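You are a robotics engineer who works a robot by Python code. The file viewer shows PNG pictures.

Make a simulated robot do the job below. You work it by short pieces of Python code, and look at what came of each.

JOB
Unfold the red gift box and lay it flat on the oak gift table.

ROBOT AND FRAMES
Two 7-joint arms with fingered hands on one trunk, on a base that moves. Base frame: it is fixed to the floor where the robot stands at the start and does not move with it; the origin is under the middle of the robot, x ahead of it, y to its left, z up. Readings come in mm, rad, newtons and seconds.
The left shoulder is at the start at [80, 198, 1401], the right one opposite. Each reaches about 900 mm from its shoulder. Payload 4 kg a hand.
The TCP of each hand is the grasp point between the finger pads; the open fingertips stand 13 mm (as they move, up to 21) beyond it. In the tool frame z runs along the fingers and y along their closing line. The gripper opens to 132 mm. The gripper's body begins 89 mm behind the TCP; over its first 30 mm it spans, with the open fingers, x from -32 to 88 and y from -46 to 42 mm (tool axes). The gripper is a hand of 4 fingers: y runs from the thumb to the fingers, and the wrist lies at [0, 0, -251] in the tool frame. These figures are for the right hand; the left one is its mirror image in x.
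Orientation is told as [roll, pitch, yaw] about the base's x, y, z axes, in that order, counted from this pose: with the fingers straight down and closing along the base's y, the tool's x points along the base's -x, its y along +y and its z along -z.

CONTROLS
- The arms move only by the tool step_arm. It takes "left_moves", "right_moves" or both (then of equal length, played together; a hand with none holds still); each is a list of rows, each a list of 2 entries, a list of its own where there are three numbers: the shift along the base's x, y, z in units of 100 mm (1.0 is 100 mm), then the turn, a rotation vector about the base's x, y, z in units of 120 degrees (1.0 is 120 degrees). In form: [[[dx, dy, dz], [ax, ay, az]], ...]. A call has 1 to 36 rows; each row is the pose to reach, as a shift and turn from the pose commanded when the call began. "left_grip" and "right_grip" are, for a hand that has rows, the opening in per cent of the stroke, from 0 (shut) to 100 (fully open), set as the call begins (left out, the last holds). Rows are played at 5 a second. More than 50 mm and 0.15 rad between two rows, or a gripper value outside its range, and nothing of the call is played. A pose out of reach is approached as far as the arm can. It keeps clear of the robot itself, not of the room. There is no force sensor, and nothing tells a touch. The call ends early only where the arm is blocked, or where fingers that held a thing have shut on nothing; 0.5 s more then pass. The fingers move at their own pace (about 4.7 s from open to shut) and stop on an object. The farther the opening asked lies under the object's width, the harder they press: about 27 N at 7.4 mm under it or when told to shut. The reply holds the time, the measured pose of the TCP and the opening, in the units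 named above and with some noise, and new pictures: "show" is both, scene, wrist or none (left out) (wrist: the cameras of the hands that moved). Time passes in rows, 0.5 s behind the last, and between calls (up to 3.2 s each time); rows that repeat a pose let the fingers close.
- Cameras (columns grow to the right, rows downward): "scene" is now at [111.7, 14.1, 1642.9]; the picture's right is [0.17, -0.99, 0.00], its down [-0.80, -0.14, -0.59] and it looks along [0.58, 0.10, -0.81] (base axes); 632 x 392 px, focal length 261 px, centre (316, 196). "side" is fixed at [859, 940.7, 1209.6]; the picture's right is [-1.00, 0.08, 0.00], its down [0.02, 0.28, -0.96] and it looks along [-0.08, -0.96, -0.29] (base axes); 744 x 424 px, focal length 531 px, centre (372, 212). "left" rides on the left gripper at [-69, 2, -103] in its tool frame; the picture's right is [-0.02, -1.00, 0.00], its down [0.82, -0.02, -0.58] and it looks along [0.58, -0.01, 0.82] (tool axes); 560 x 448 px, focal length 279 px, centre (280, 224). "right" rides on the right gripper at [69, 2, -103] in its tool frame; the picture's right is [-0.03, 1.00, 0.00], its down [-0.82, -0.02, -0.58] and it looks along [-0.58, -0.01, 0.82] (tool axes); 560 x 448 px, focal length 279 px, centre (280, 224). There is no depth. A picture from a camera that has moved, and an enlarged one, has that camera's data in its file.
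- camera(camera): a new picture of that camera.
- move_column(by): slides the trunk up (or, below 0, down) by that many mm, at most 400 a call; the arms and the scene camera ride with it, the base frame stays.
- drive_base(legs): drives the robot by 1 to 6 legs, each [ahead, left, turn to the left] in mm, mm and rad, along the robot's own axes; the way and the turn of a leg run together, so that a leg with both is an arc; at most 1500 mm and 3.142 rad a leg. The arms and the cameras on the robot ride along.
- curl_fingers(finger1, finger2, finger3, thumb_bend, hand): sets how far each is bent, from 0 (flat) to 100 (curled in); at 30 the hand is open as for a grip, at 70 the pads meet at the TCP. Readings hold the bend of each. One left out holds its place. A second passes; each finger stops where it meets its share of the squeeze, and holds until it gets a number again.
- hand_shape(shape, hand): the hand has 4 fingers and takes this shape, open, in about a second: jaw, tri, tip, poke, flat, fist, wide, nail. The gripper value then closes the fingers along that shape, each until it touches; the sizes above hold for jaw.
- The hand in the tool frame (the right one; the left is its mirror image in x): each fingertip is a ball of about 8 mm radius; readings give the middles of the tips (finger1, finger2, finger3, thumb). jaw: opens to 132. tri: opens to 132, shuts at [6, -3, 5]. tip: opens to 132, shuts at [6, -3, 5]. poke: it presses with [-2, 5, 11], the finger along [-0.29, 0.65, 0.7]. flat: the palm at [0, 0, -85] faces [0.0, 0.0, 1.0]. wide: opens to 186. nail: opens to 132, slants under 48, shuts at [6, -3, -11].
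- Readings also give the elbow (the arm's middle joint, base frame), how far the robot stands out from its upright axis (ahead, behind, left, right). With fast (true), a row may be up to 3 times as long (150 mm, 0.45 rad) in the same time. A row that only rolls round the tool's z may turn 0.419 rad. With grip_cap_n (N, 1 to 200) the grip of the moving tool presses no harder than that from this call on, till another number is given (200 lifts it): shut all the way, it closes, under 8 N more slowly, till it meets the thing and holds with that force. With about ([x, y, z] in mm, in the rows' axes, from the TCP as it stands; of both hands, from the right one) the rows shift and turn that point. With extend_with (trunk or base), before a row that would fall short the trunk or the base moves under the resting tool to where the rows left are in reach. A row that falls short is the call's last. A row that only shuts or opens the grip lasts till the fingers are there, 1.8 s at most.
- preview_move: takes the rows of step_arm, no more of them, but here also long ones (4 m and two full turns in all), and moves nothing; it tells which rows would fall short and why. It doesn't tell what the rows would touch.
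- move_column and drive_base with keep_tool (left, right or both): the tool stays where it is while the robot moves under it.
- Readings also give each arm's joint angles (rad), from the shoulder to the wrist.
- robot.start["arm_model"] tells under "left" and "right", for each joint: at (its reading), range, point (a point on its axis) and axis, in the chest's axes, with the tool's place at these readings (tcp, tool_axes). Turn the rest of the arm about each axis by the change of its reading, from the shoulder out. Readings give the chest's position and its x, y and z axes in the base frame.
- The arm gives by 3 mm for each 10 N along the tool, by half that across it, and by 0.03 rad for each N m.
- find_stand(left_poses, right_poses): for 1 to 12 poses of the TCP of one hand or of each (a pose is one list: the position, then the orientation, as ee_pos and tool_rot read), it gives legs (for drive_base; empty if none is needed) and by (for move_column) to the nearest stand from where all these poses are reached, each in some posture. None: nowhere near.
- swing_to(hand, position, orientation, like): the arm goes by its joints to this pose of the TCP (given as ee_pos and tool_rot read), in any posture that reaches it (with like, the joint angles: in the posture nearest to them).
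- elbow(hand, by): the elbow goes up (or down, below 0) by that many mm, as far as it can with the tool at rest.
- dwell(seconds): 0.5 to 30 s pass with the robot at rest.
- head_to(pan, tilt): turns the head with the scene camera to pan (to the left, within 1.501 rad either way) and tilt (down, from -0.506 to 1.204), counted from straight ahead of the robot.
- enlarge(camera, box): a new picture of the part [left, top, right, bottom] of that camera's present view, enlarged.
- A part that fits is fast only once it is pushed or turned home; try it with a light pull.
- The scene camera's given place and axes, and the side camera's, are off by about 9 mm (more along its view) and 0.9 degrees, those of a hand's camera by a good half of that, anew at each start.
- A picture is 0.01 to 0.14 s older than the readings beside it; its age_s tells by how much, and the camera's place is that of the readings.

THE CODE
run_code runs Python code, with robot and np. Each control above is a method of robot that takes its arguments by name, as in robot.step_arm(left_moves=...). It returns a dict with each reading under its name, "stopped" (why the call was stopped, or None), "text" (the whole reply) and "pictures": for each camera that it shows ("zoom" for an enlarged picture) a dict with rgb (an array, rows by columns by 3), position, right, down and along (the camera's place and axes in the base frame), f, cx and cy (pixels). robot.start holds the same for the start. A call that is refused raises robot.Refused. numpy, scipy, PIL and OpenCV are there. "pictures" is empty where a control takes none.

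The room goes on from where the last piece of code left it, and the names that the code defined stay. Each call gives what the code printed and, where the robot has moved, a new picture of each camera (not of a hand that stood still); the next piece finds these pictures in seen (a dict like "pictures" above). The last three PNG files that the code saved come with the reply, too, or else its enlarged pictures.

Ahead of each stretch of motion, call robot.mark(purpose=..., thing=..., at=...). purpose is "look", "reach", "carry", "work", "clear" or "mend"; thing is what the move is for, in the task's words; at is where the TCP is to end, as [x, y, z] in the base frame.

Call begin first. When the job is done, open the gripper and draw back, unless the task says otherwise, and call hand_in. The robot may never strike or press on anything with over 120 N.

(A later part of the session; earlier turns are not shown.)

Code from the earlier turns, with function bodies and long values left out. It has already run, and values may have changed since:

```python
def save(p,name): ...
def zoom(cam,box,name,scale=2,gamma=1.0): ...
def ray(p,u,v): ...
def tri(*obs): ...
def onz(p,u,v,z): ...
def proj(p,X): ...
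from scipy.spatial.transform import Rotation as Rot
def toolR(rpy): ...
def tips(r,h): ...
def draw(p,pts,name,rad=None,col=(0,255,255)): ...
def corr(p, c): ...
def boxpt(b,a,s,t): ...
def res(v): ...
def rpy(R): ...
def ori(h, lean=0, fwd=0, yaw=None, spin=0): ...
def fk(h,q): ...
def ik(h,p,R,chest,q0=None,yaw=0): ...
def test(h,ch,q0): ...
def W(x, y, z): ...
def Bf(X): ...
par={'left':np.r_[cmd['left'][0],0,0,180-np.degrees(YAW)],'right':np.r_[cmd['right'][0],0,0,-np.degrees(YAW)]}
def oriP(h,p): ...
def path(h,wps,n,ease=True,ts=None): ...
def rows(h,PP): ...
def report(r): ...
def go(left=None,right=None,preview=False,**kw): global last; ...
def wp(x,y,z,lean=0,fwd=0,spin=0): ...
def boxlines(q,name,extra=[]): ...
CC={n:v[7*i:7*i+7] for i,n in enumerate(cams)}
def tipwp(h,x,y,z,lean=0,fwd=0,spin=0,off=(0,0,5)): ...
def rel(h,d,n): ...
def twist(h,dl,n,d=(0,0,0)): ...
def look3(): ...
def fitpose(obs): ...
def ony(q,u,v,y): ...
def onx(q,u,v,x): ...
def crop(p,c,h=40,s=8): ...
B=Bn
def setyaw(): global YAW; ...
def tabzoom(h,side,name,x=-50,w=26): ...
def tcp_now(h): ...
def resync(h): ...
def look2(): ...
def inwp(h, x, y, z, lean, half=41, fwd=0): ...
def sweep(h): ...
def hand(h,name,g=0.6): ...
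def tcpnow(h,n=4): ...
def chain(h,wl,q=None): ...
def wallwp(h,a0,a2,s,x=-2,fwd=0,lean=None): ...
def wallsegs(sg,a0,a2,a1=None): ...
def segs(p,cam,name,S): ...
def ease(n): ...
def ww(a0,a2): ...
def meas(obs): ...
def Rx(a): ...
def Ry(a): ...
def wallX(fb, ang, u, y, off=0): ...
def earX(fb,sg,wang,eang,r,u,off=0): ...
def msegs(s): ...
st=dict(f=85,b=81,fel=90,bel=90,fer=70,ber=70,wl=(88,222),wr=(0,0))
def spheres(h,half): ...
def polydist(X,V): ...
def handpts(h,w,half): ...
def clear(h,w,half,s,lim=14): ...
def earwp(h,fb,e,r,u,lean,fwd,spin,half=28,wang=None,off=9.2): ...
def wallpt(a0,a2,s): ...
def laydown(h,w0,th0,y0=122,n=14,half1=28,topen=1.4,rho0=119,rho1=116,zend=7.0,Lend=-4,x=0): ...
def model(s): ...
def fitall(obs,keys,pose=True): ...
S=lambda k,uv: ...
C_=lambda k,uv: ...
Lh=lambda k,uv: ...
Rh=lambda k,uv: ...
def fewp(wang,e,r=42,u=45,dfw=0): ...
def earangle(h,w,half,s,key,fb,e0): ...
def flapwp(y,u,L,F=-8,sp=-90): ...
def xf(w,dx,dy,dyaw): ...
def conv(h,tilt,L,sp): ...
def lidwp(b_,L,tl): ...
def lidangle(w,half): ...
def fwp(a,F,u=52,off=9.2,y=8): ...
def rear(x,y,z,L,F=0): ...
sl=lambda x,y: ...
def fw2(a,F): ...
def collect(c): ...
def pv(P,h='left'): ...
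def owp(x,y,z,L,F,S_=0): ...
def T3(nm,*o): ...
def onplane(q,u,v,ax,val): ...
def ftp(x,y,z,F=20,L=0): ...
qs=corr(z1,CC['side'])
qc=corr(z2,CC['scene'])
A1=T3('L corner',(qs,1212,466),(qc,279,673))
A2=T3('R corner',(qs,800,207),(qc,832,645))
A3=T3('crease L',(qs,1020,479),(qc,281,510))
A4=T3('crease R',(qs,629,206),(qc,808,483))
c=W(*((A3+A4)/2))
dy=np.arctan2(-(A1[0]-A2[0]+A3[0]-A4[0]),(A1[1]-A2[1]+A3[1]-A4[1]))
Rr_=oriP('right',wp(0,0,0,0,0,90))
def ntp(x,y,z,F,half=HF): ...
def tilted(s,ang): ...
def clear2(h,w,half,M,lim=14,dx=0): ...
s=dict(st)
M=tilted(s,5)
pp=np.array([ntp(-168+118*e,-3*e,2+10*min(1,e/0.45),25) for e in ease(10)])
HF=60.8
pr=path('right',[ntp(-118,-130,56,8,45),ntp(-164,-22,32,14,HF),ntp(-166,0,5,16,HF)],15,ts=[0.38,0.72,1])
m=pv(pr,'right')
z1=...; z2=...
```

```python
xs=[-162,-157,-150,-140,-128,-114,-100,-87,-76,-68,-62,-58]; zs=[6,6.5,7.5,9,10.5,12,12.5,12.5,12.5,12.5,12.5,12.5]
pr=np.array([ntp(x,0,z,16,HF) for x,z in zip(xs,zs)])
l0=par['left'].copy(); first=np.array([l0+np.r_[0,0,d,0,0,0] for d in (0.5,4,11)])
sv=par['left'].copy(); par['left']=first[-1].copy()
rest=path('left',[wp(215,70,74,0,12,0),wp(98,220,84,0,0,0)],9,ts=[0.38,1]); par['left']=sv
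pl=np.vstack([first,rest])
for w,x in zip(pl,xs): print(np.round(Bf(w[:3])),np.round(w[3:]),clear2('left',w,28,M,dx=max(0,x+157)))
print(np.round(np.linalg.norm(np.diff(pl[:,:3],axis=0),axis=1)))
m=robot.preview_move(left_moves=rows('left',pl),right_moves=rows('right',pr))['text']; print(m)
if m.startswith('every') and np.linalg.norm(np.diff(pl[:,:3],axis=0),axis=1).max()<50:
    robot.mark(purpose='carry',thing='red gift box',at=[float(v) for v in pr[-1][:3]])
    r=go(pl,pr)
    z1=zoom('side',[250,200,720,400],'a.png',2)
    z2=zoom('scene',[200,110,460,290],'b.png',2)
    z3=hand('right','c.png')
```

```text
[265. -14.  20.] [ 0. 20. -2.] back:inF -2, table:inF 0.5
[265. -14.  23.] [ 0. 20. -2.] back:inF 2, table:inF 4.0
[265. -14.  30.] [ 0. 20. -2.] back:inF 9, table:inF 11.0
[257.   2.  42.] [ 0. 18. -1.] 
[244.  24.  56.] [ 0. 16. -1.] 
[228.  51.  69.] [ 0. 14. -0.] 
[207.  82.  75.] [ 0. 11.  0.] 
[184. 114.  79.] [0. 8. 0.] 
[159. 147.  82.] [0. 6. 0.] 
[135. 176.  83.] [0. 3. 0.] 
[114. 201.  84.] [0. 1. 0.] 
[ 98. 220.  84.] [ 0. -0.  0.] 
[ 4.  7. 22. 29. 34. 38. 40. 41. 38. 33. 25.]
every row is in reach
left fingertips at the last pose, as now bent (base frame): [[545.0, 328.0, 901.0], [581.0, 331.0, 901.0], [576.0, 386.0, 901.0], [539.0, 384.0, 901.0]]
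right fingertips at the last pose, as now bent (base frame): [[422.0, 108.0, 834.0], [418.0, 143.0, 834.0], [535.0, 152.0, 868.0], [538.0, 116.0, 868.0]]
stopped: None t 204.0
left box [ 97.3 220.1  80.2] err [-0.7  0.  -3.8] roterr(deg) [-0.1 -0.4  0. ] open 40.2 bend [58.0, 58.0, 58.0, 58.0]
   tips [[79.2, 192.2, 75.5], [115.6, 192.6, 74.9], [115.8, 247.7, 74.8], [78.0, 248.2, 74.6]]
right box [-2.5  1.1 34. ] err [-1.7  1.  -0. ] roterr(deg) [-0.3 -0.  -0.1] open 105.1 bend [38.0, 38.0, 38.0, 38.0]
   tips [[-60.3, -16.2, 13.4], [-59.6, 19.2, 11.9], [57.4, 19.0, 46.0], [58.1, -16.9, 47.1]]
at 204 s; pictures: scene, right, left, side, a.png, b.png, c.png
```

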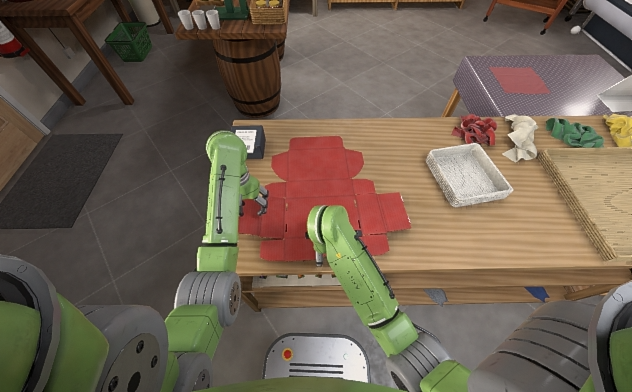

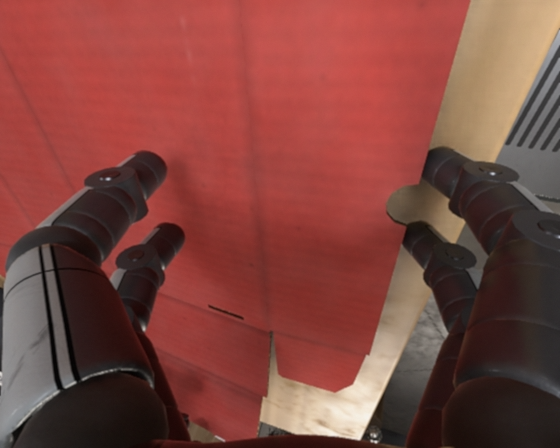

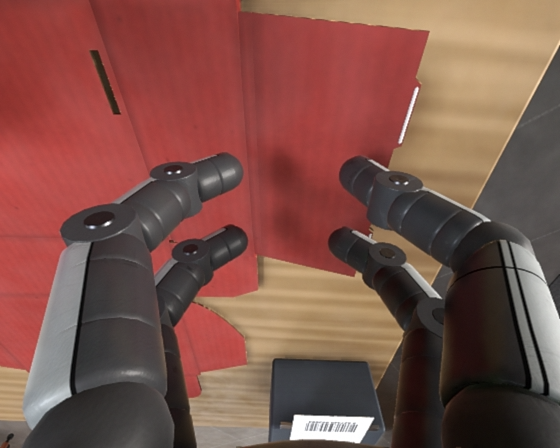

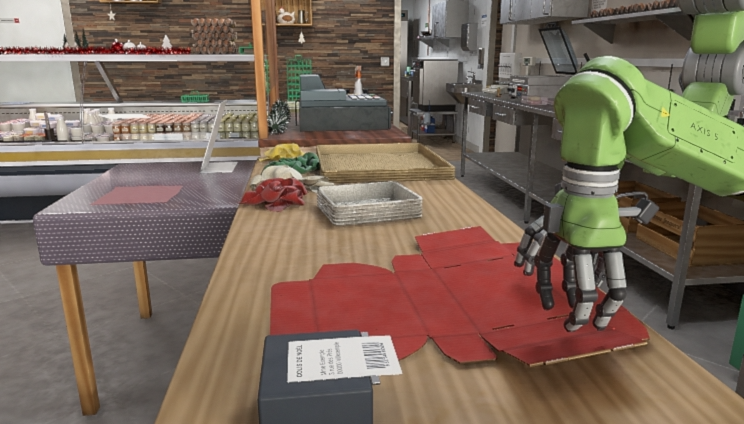

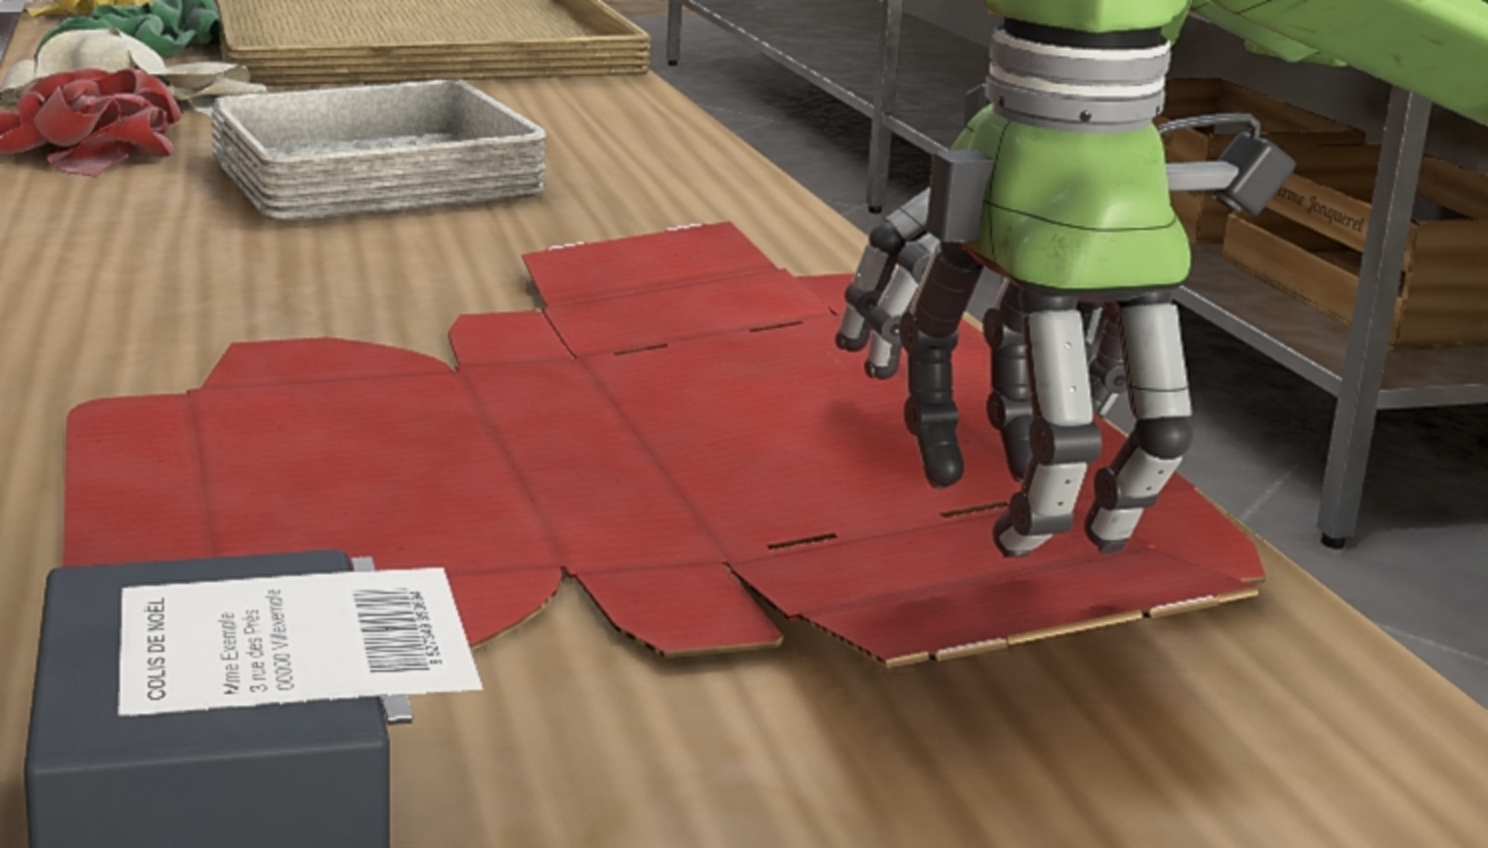

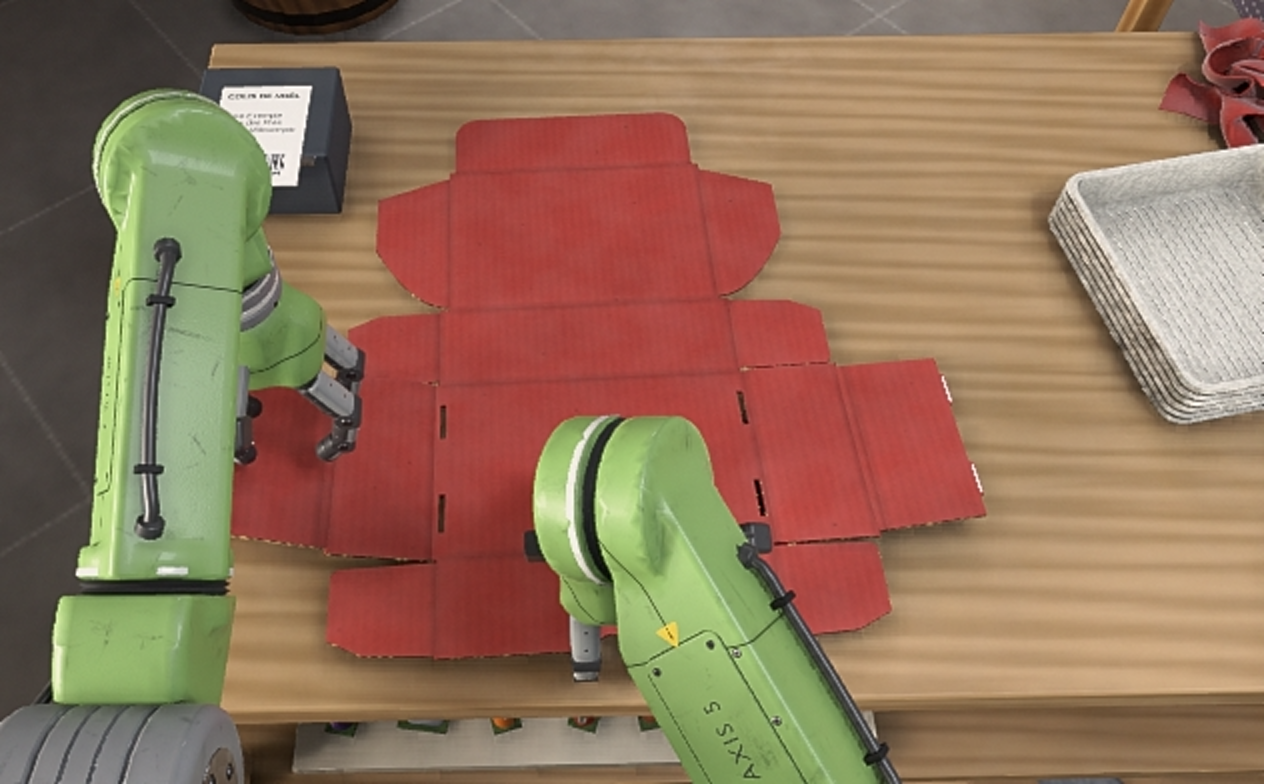

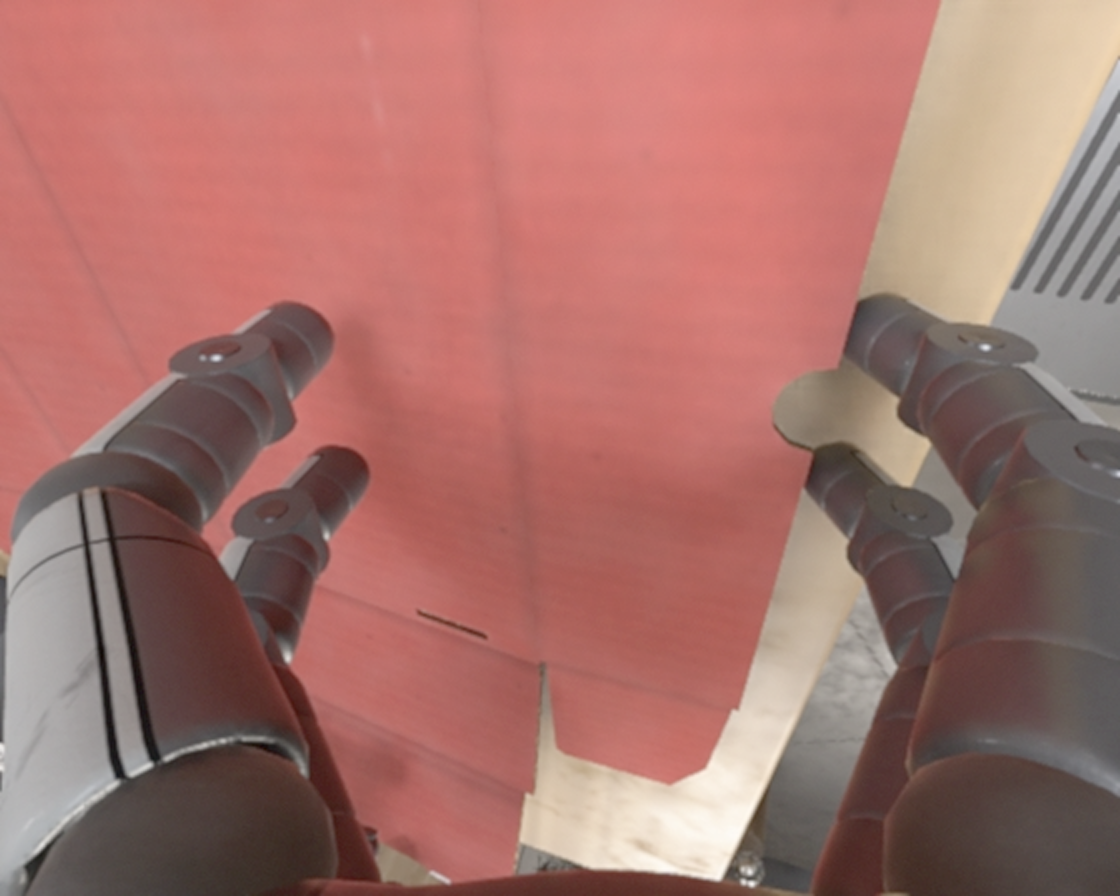

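```python
qs=corr(z1,CC['side']); qc=corr(z2,CC['scene'])
Ps=[T3('s1',(qs,768,547),(qc,443,406)),T3('s2',(qs,836,537),(qc,443,437)),T3('s3',(qs,941,516),(qc,442,495)),T3('s4',(qs,615,354),(qc,740,391)),T3('s5',(qs,667,346),(qc,746,423)),T3('s6',(qs,750,331),(qc,757,479)),T3('s7',(qs,802,323),(qc,763,516))]
ref=np.array([(58,117),(26,117),(-26,117),(58,-117),(26,-117),(-26,-117),(-58,-117)],float)
Pw=np.array([W(*p)[:2] for p in Ps]); a_=ref-ref.mean(0); b_=Pw-Pw.mean(0); th=np.arctan2((a_[:,0]*b_[:,1]-a_[:,1]*b_[:,0]).sum(),(a_*b_).sum())
B[:2]=Pw.mean(0)-np.array([[np.cos(th),-np.sin(th)],[np.sin(th),np.cos(th)]])@ref.mean(0); B[3]=th; setyaw(); print(B[:2],np.degrees(th))
T3('right tip back',(qs,522,256),(qc,933,358)); T3('right tip front',(qs,729,222),(qc,986,516)); T3('right outer front',(qs,788,268),(qc,880,537)); T3('tuck L',(qs,214,553),(qc,452,175)); T3('tuck R',(qs,187,391),(qc,697,163)); T3('ber',(qs,538,312),(qc,830,361))
s=dict(st); s.update(b=0,wr=(5,8)); M=tilted(s,6.2)
tn=Bf(par['right'][:3]+oriP('right',par['right'])@np.array([0,HF,5])); print('near tips',tn)
pr=path('right',[ntp(tn[0]-11,tn[1],12,16,HF),ntp(tn[0]-12,tn[1]-4,34,14,66),wp(-10,-35,56,0,6,90),wp(58,-56,40,0,0,90),wp(68,-60,13,0,0,90)],17,ts=[0.15,0.30,0.54,0.76,1])
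pl=np.vstack([np.repeat(par['left'][None],6,0),path('left',[wp(0,222,54),wp(0,228,13)],11,ts=[0.36,1])])
for i,(w,w2) in enumerate(zip(pr,pl)): print(np.round(Bf(w[:3])),np.round(w[3:]),clear2('right',w,min(74,HF+2.8*(i+1)),M),'|',np.round(Bf(w2[:3])),clear2('left',w2,28,M,5))
print(np.round(np.linalg.norm(np.diff(pr[:,:3],axis=0),axis=1)))
go(pl,pr,preview=True)
```

```text
s1 [155.9 120.1   4.3] [0.7 0.7]
s2 [124.7 120.    7.3] [0.6 0.6]
s3 [ 72.9 119.   12.5] [0.3 0.3]
s4 [ 157.5 -114.2    4.1] [0.2 0.2]
s5 [ 126.1 -114.3    7.1] [0.1 0.1]
s6 [  74.7 -115.2   12.6] [0.6 0.6]
s7 [  42.7 -114.7   15.8] [0.6 0.6]
[577.9 140.4] 4.944364700453331
right tip back [  73.8 -272.9   12.9] [0.2 0.2]
right tip front [ -71.7 -273.6   27.7] [1.5 1.5]
right outer front [ -81.5 -196.2   21.4] [0.6 0.6]
tuck L [302.  107.8  14.1] [7. 7.]
tuck R [ 306.4 -112.4    1.5] [0.2 0.2]
ber [  82.9 -194.     2.8] [0.7 0.7]
near tips [-157.4   -1.2   12.5]
[-105.   -1.   34.] [ 0. 16. 90.] front:inR 6, table:inF 3.4 | [  0. 218.  84.] 
[-109.   -1.   34.] [ 0. 16. 90.] front:inR 13, table:inF 2.5 | [  0. 218.  84.] 
[-111.   -1.   34.] [ 0. 16. 90.] table:inF 1.7 | [  0. 218.  84.] 
[-111.   -2.   37.] [ 0. 16. 90.] table:inR 4.5 | [  0. 218.  84.] 
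[-109.   -3.   49.] [ 0. 15. 90.]  | [  0. 218.  84.] 
[-104.   -6.   55.] [ 0. 14. 90.]  | [  0. 218.  84.] 
[-81. -14.  56.] [ 0. 11. 90.] front:inR 10 | [  0. 218.  79.] 
[-45. -25.  56.] [ 0.  9. 90.] front:inR 13 | [  0. 219.  72.] 
[-11. -35.  56.] [ 0.  6. 90.]  | [  0. 220.  64.] il:outF 3
[ 17. -43.  54.] [ 0.  4. 90.]  | [  0. 222.  56.] il:outF -5
[ 42. -51.  48.] [ 0.  1. 90.]  | [ -0. 223.  48.] sl:inF 5, il:outR -9
[ 57. -56.  41.] [ 0.  0. 90.]  | [ -0. 224.  40.] ol:inF -1, sl:inF -3, il:outF -10
[ 62. -57.  35.] [ 0.  0. 90.] floor:inR 10 | [ -0. 225.  33.] ol:inF -5, sl:inF -7, il:outR -8
[ 65. -59.  29.] [ 0.  0. 90.] floor:inR 4, back:outR 14 | [ -0. 226.  26.] ol:inF -8, sl:inR -9, il:inR -7
[ 67. -59.  23.] [ 0.  0. 90.] floor:inR -2, back:outR 8, table:outR 10.2 | [ -0. 227.  20.] ol:inF -10, sl:inR -9, il:inR -5
[ 68. -60.  18.] [ 0.  0. 90.] floor:inR -7, back:outR 2, table:outR 4.7 | [ -0. 228.  16.] ol:inF -10, sl:inR -9, il:inR -3, table:outF 3.1
[ 68. -60.  13.] [ 0.  0. 90.] floor:inF -7, back:outR -2, table:outR 0.0 | [ -0. 228.  13.] ol:inR -9, sl:inR -7, il:inR -1, table:outF 0.0
[ 4.  3.  3. 13.  8. 24. 38. 35. 29. 27. 17.  8.  7.  6.  6.  5.]
every row is in reach
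left fingertips at the last pose, as now bent (base frame): [[544.0, 338.0, 830.0], [580.0, 341.0, 830.0], [575.0, 397.0, 830.0], [538.0, 394.0, 830.0]]
right fingertips at the last pose, as now bent (base frame): [[590.0, 63.0, 830.0], [587.0, 99.0, 830.0], [709.0, 109.0, 830.0], [712.0, 73.0, 830.0]]
at 204 s; pictures: scene, side
```

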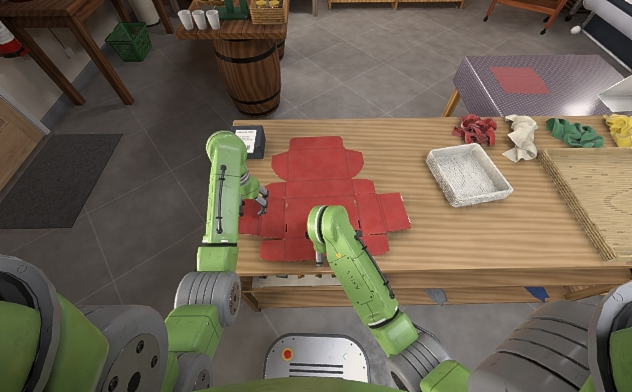

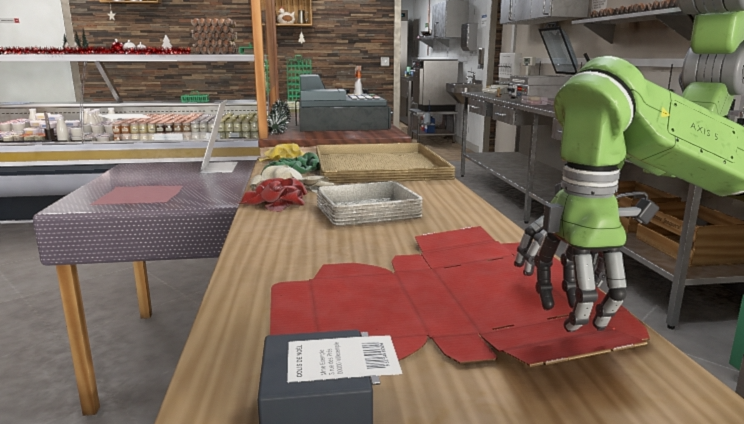

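```python
pr=path('right',[ntp(tn[0]-8,tn[1],17,16,HF),ntp(tn[0]-12,tn[1]-4,37,13,70),wp(-10,-35,58,0,6,90),wp(58,-56,40,0,0,90),wp(68,-60,13,0,0,90)],16,ts=[0.11,0.27,0.52,0.75,1])
pl=np.vstack([np.repeat(par['left'][None],5,0),path('left',[wp(0,222,54),wp(0,228,13)],11,ts=[0.36,1])])
for i,w in enumerate(pr): print(np.round(Bf(w[:3])),clear2('right',w,min(74,HF+2.8*(i+1)),M))
m=robot.preview_move(left_moves=rows('left',pl),right_moves=rows('right',pr))['text']; print(m[:60])
if m.startswith('every'):
    robot.mark(purpose='work',thing='red gift box',at=[float(v) for v in pr[-1][:3]])
    r=go(pl,pr,right_grip=100); print(tcpnow('left'),tcpnow('right'))
    z1=zoom('side',[250,200,720,400],'a.png',2)
    z2=zoom('scene',[200,110,460,290],'b.png',2)
    z3=hand('left','c.png')
```

```text
[-105.   -1.   35.] front:inR 6, table:inF 4.6
[-108.   -1.   37.] front:inR 11, table:inF 6.1
[-108.   -1.   42.] table:inR 9.9
[-106.   -3.   51.] 
[-102.   -5.   58.] 
[-85. -11.  58.] front:inR 14
[-52. -22.  58.] 
[-17. -33.  58.] 
[ 11. -41.  56.] 
[ 38. -50.  50.] 
[ 56. -55.  42.] 
[ 61. -57.  36.] floor:inR 10
[ 65. -59.  29.] floor:inR 4, back:outR 14
[ 67. -59.  23.] floor:inR -2, back:outR 8, table:outR 10.2
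[ 68. -60.  18.] floor:inR -7, back:outR 2, table:outR 4.7
[ 68. -60.  13.] floor:inF -7, back:outR -2, table:outR 0.0
every row is in reach
left fingertips at the last pose, as n
stopped: None t 207.6
left box [  1.2 228.1  16.1] err [1.2 0.2 3.1] roterr(deg) [-0.3 -0.4  0.1] open 40.4 bend [58.0, 58.0, 58.0, 58.0]
   tips [[-16.9, 200.2, 11.5], [19.5, 200.7, 10.9], [18.9, 255.4, 11.0], [-18.2, 256.2, 10.4]]
right box [ 67.5 -58.   13.5] err [-0.7  1.9  0.5] roterr(deg) [-0.1 -0.4  0.1] open 131.7 bend [30.0, 30.0, 30.0, 30.0]
   tips [[-5.7, -76.3, 8.0], [-6.3, -40.8, 8.0], [141.4, -40.1, 9.1], [141.0, -76.0, 9.0]]
[ -1.1 228.4  16.1] [ 66.4 -59.8  14.8]
at 208 s; pictures: scene, right, left, side, a.png, b.png, c.png
```

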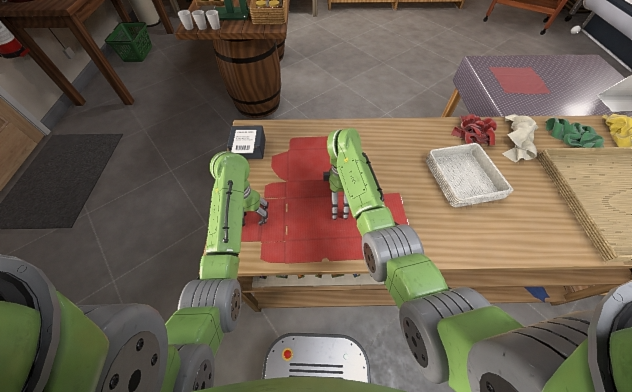

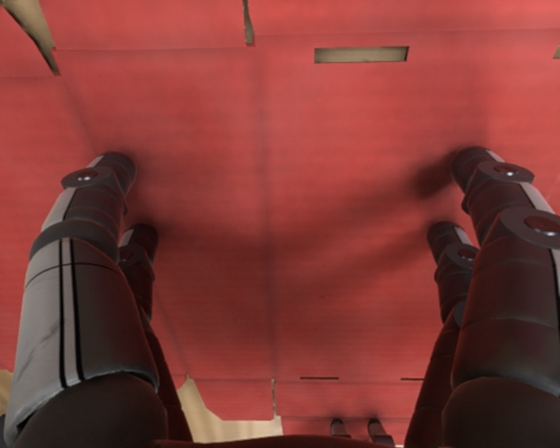

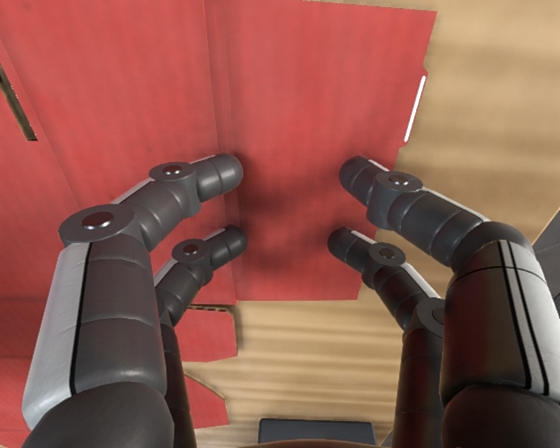

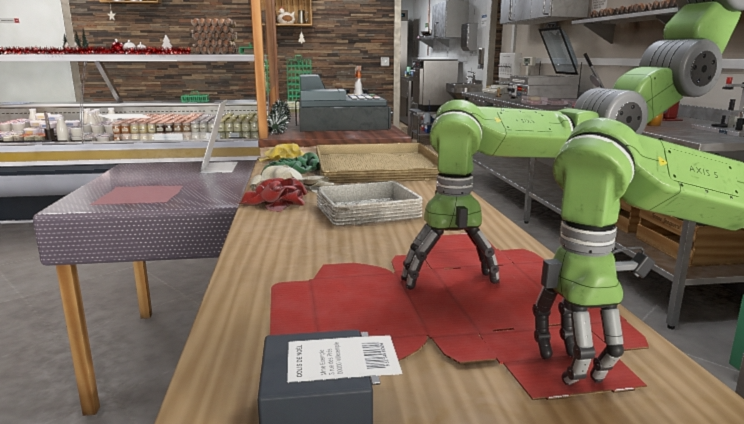

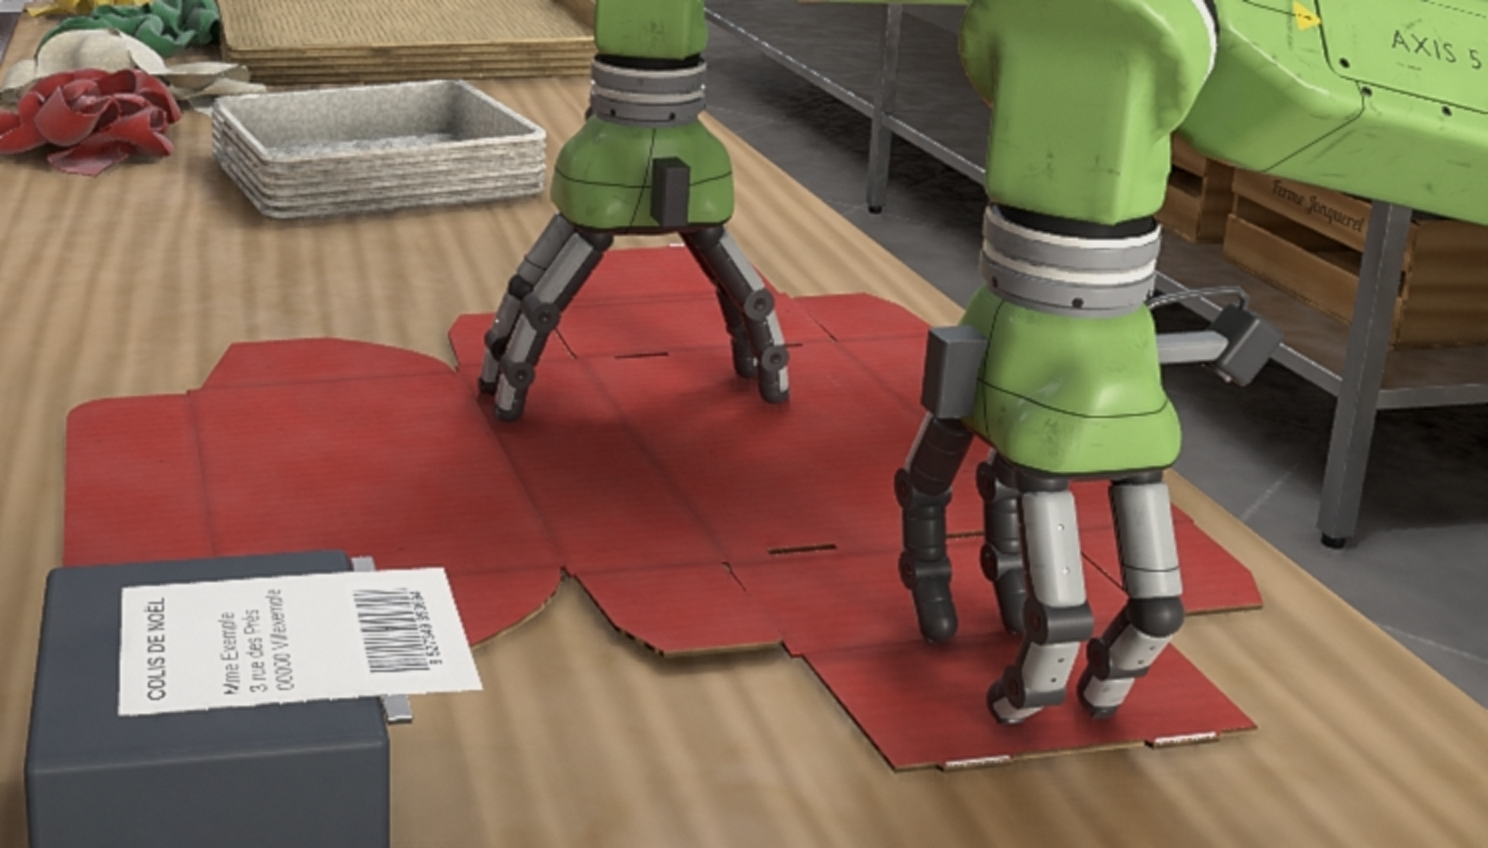

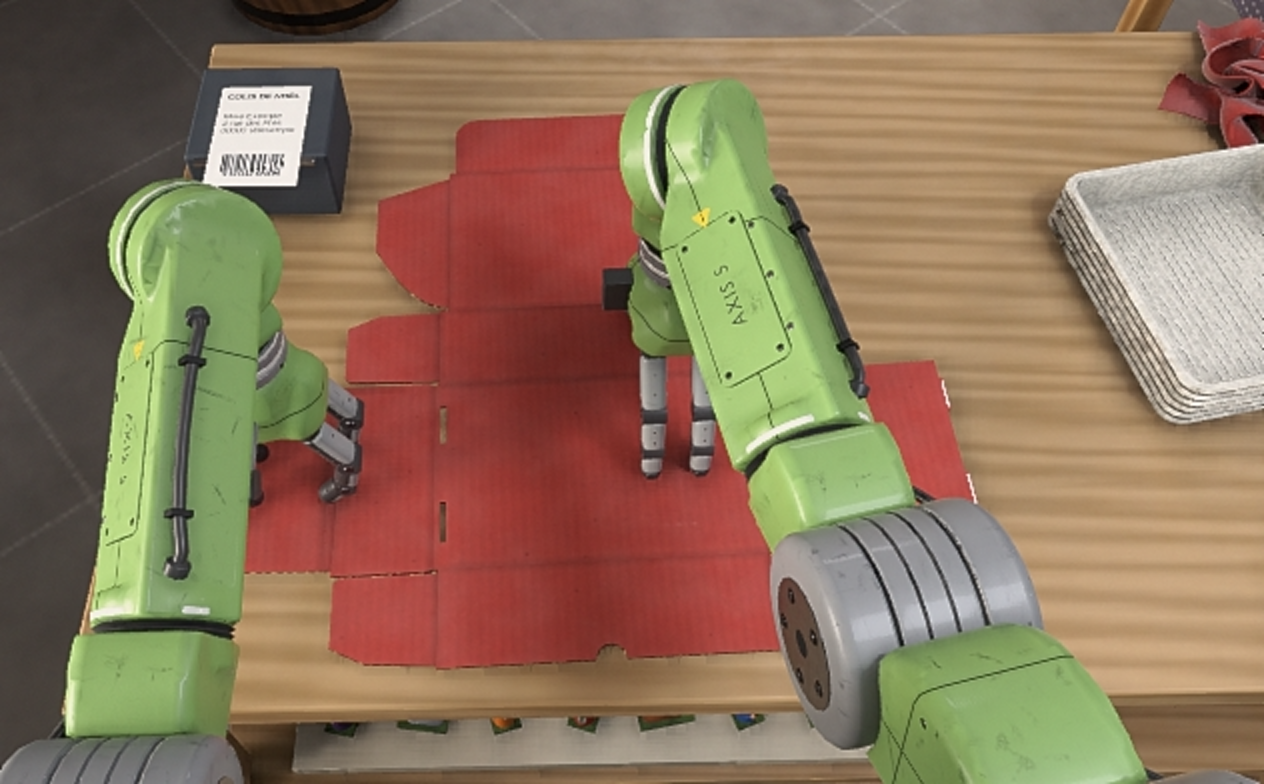

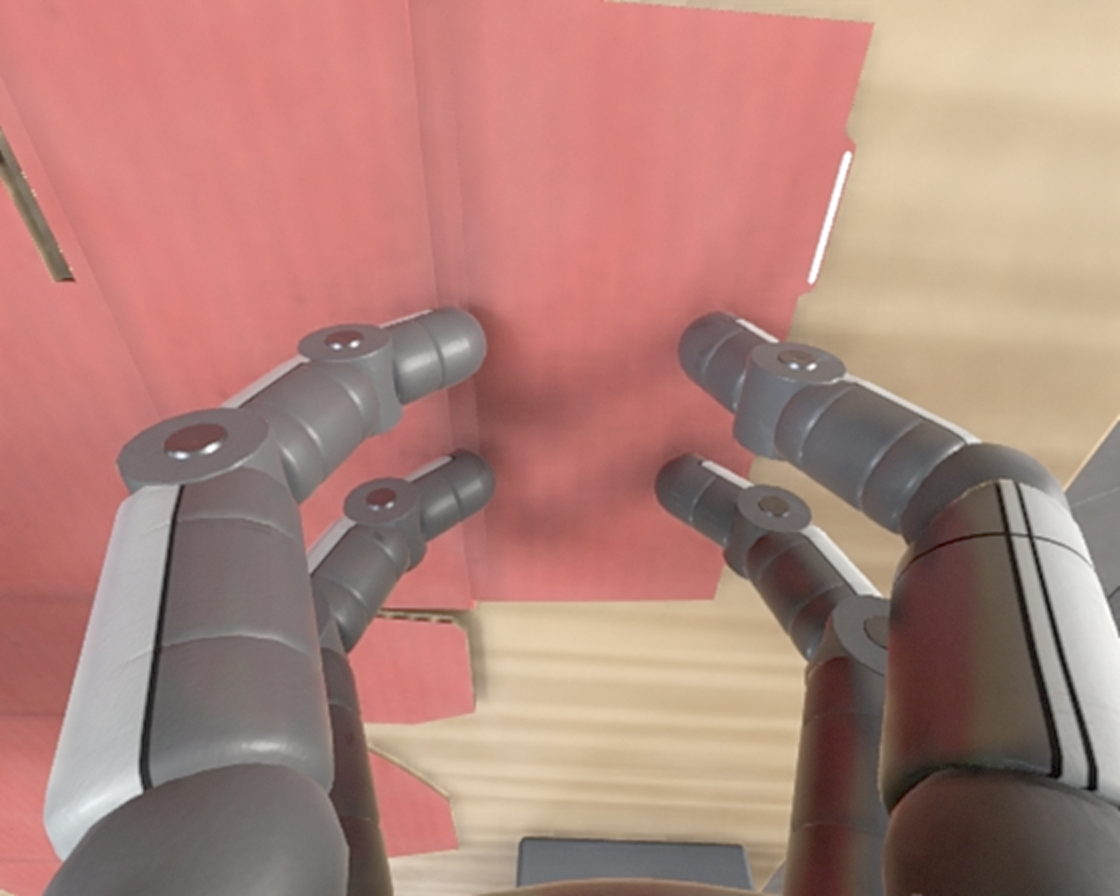

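```python
def seq(h,first,end,n):
    sv=par[h].copy(); par[h]=np.array(first[-1]); rest=path(h,end,n); par[h]=sv; return np.vstack([first,rest])
fl=[wp(0,228-2.8*(i+1),z) for i,z in enumerate([17,21,26,31,37,44,54])]
fr=[wp(68,-60,z,0,0,90) for z in [13,13,13,15,18,22,29]]
pl=seq('left',fl,[wp(-25,220,120,0,4,0),wp(-85,255,210,0,12,0)],10)
pr=seq('right',fr,[wp(35,-100,100,0,4,90),wp(-85,-240,210,0,12,90)],10)
print(np.round(np.linalg.norm(np.diff(pl[:,:3],axis=0),axis=1)),np.round(np.linalg.norm(np.diff(pr[:,:3],axis=0),axis=1)))
m=robot.preview_move(left_moves=rows('left',pl),right_moves=rows('right',pr))['text']; print(m)
if m.startswith('every'):
    robot.mark(purpose='clear',thing='red gift box',at=[float(v) for v in pl[-1][:3]])
    r=go(pl,pr,left_grip=100)
    z1=zoom('side',[250,200,720,420],'a.png',2)
    z2=zoom('scene',[200,110,460,290],'b.png',2)
    z3=hand('left','c.png')
```

```text
[ 5.  6.  6.  7.  8. 10. 12. 16. 19. 22. 23. 23. 22. 20. 16. 13.] [ 0.  0.  2.  3.  4.  7. 21. 27. 31. 34. 37. 37. 36. 33. 28. 22.]
left hand would fall short: row 17 (row 17: the arm would meet the robot's body; short by 13.0 mm and 0.017 rad; the last pose is in reach with the trunk moved by 50.0 mm; with extend_with the robot looks for a place from which the rows are in reach)
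left fingertips at the last pose, as now bent (base frame): [[458.0, 358.0, 1023.0], [493.0, 361.0, 1031.0], [489.0, 416.0, 1031.0], [452.0, 414.0, 1023.0]]
right fingertips at the last pose, as now bent (base frame): [[443.0, -130.0, 1011.0], [440.0, -94.0, 1011.0], [584.0, -82.0, 1042.0], [587.0, -118.0, 1043.0]]
at 208 s; pictures: scene, side
```

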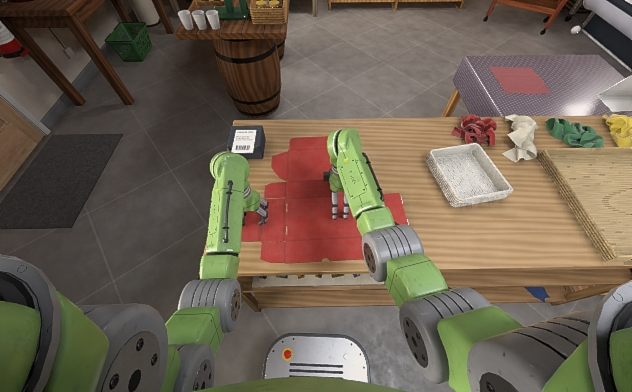

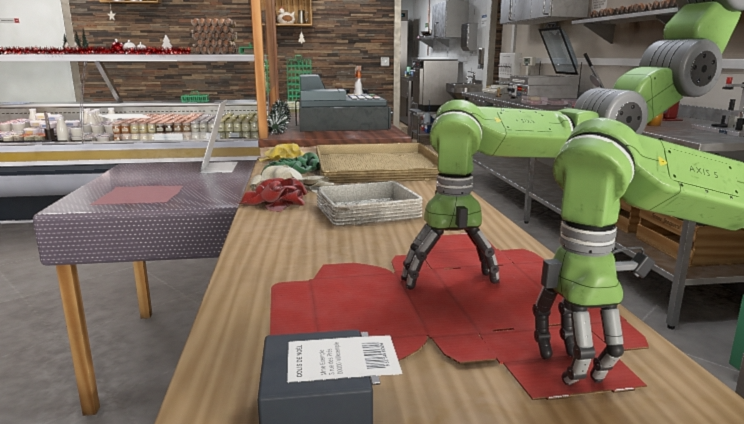

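```python
pl=seq('left',fl,[wp(-15,224,120,0,3,0),wp(-50,275,205,0,8,0)],10)
pr=seq('right',fr,[wp(40,-105,100,0,3,90),wp(-70,-255,205,0,8,90)],10)
m=robot.preview_move(left_moves=rows('left',pl),right_moves=rows('right',pr))['text']; print(m)
if m.startswith('every'):
    robot.mark(purpose='clear',thing='red gift box',at=[float(v) for v in pl[-1][:3]])
    r=go(pl,pr,left_grip=100)
    z1=zoom('side',[250,200,720,420],'a.png',2)
    z2=zoom('scene',[200,110,460,290],'b.png',2)
    z3=hand('left','c.png')
```

```text
every row is in reach
left fingertips at the last pose, as now bent (base frame): [[491.0, 381.0, 1019.0], [526.0, 384.0, 1024.0], [522.0, 439.0, 1024.0], [485.0, 436.0, 1019.0]]
right fingertips at the last pose, as now bent (base frame): [[458.0, -144.0, 1011.0], [455.0, -108.0, 1011.0], [601.0, -96.0, 1032.0], [604.0, -132.0, 1032.0]]
stopped: None t 211.5
left box [-48.1 275.8 204. ] err [ 1.8  0.9 -1. ] roterr(deg) [-0.4 -0.4 -0.2] open 131.8 bend [29.0, 30.0, 30.0, 30.0]
   tips [[-65.5, 200.7, 195.9], [-30.2, 201.6, 201.9], [-30.1, 349.9, 201.2], [-66.0, 350.2, 195.3]]
right box [ -71.3 -256.9  204.3] err [-1.1 -2.  -0.7] roterr(deg) [-0.1 -0.3 -0. ] open 131.9 bend [30.0, 30.0, 30.0, 30.0]
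   tips [[-143.0, -275.1, 188.7], [-143.5, -239.0, 187.4], [2.5, -239.1, 210.2], [2.2, -275.0, 210.0]]
at 211 s; pictures: scene, right, left, side, a.png, b.png, c.png
```

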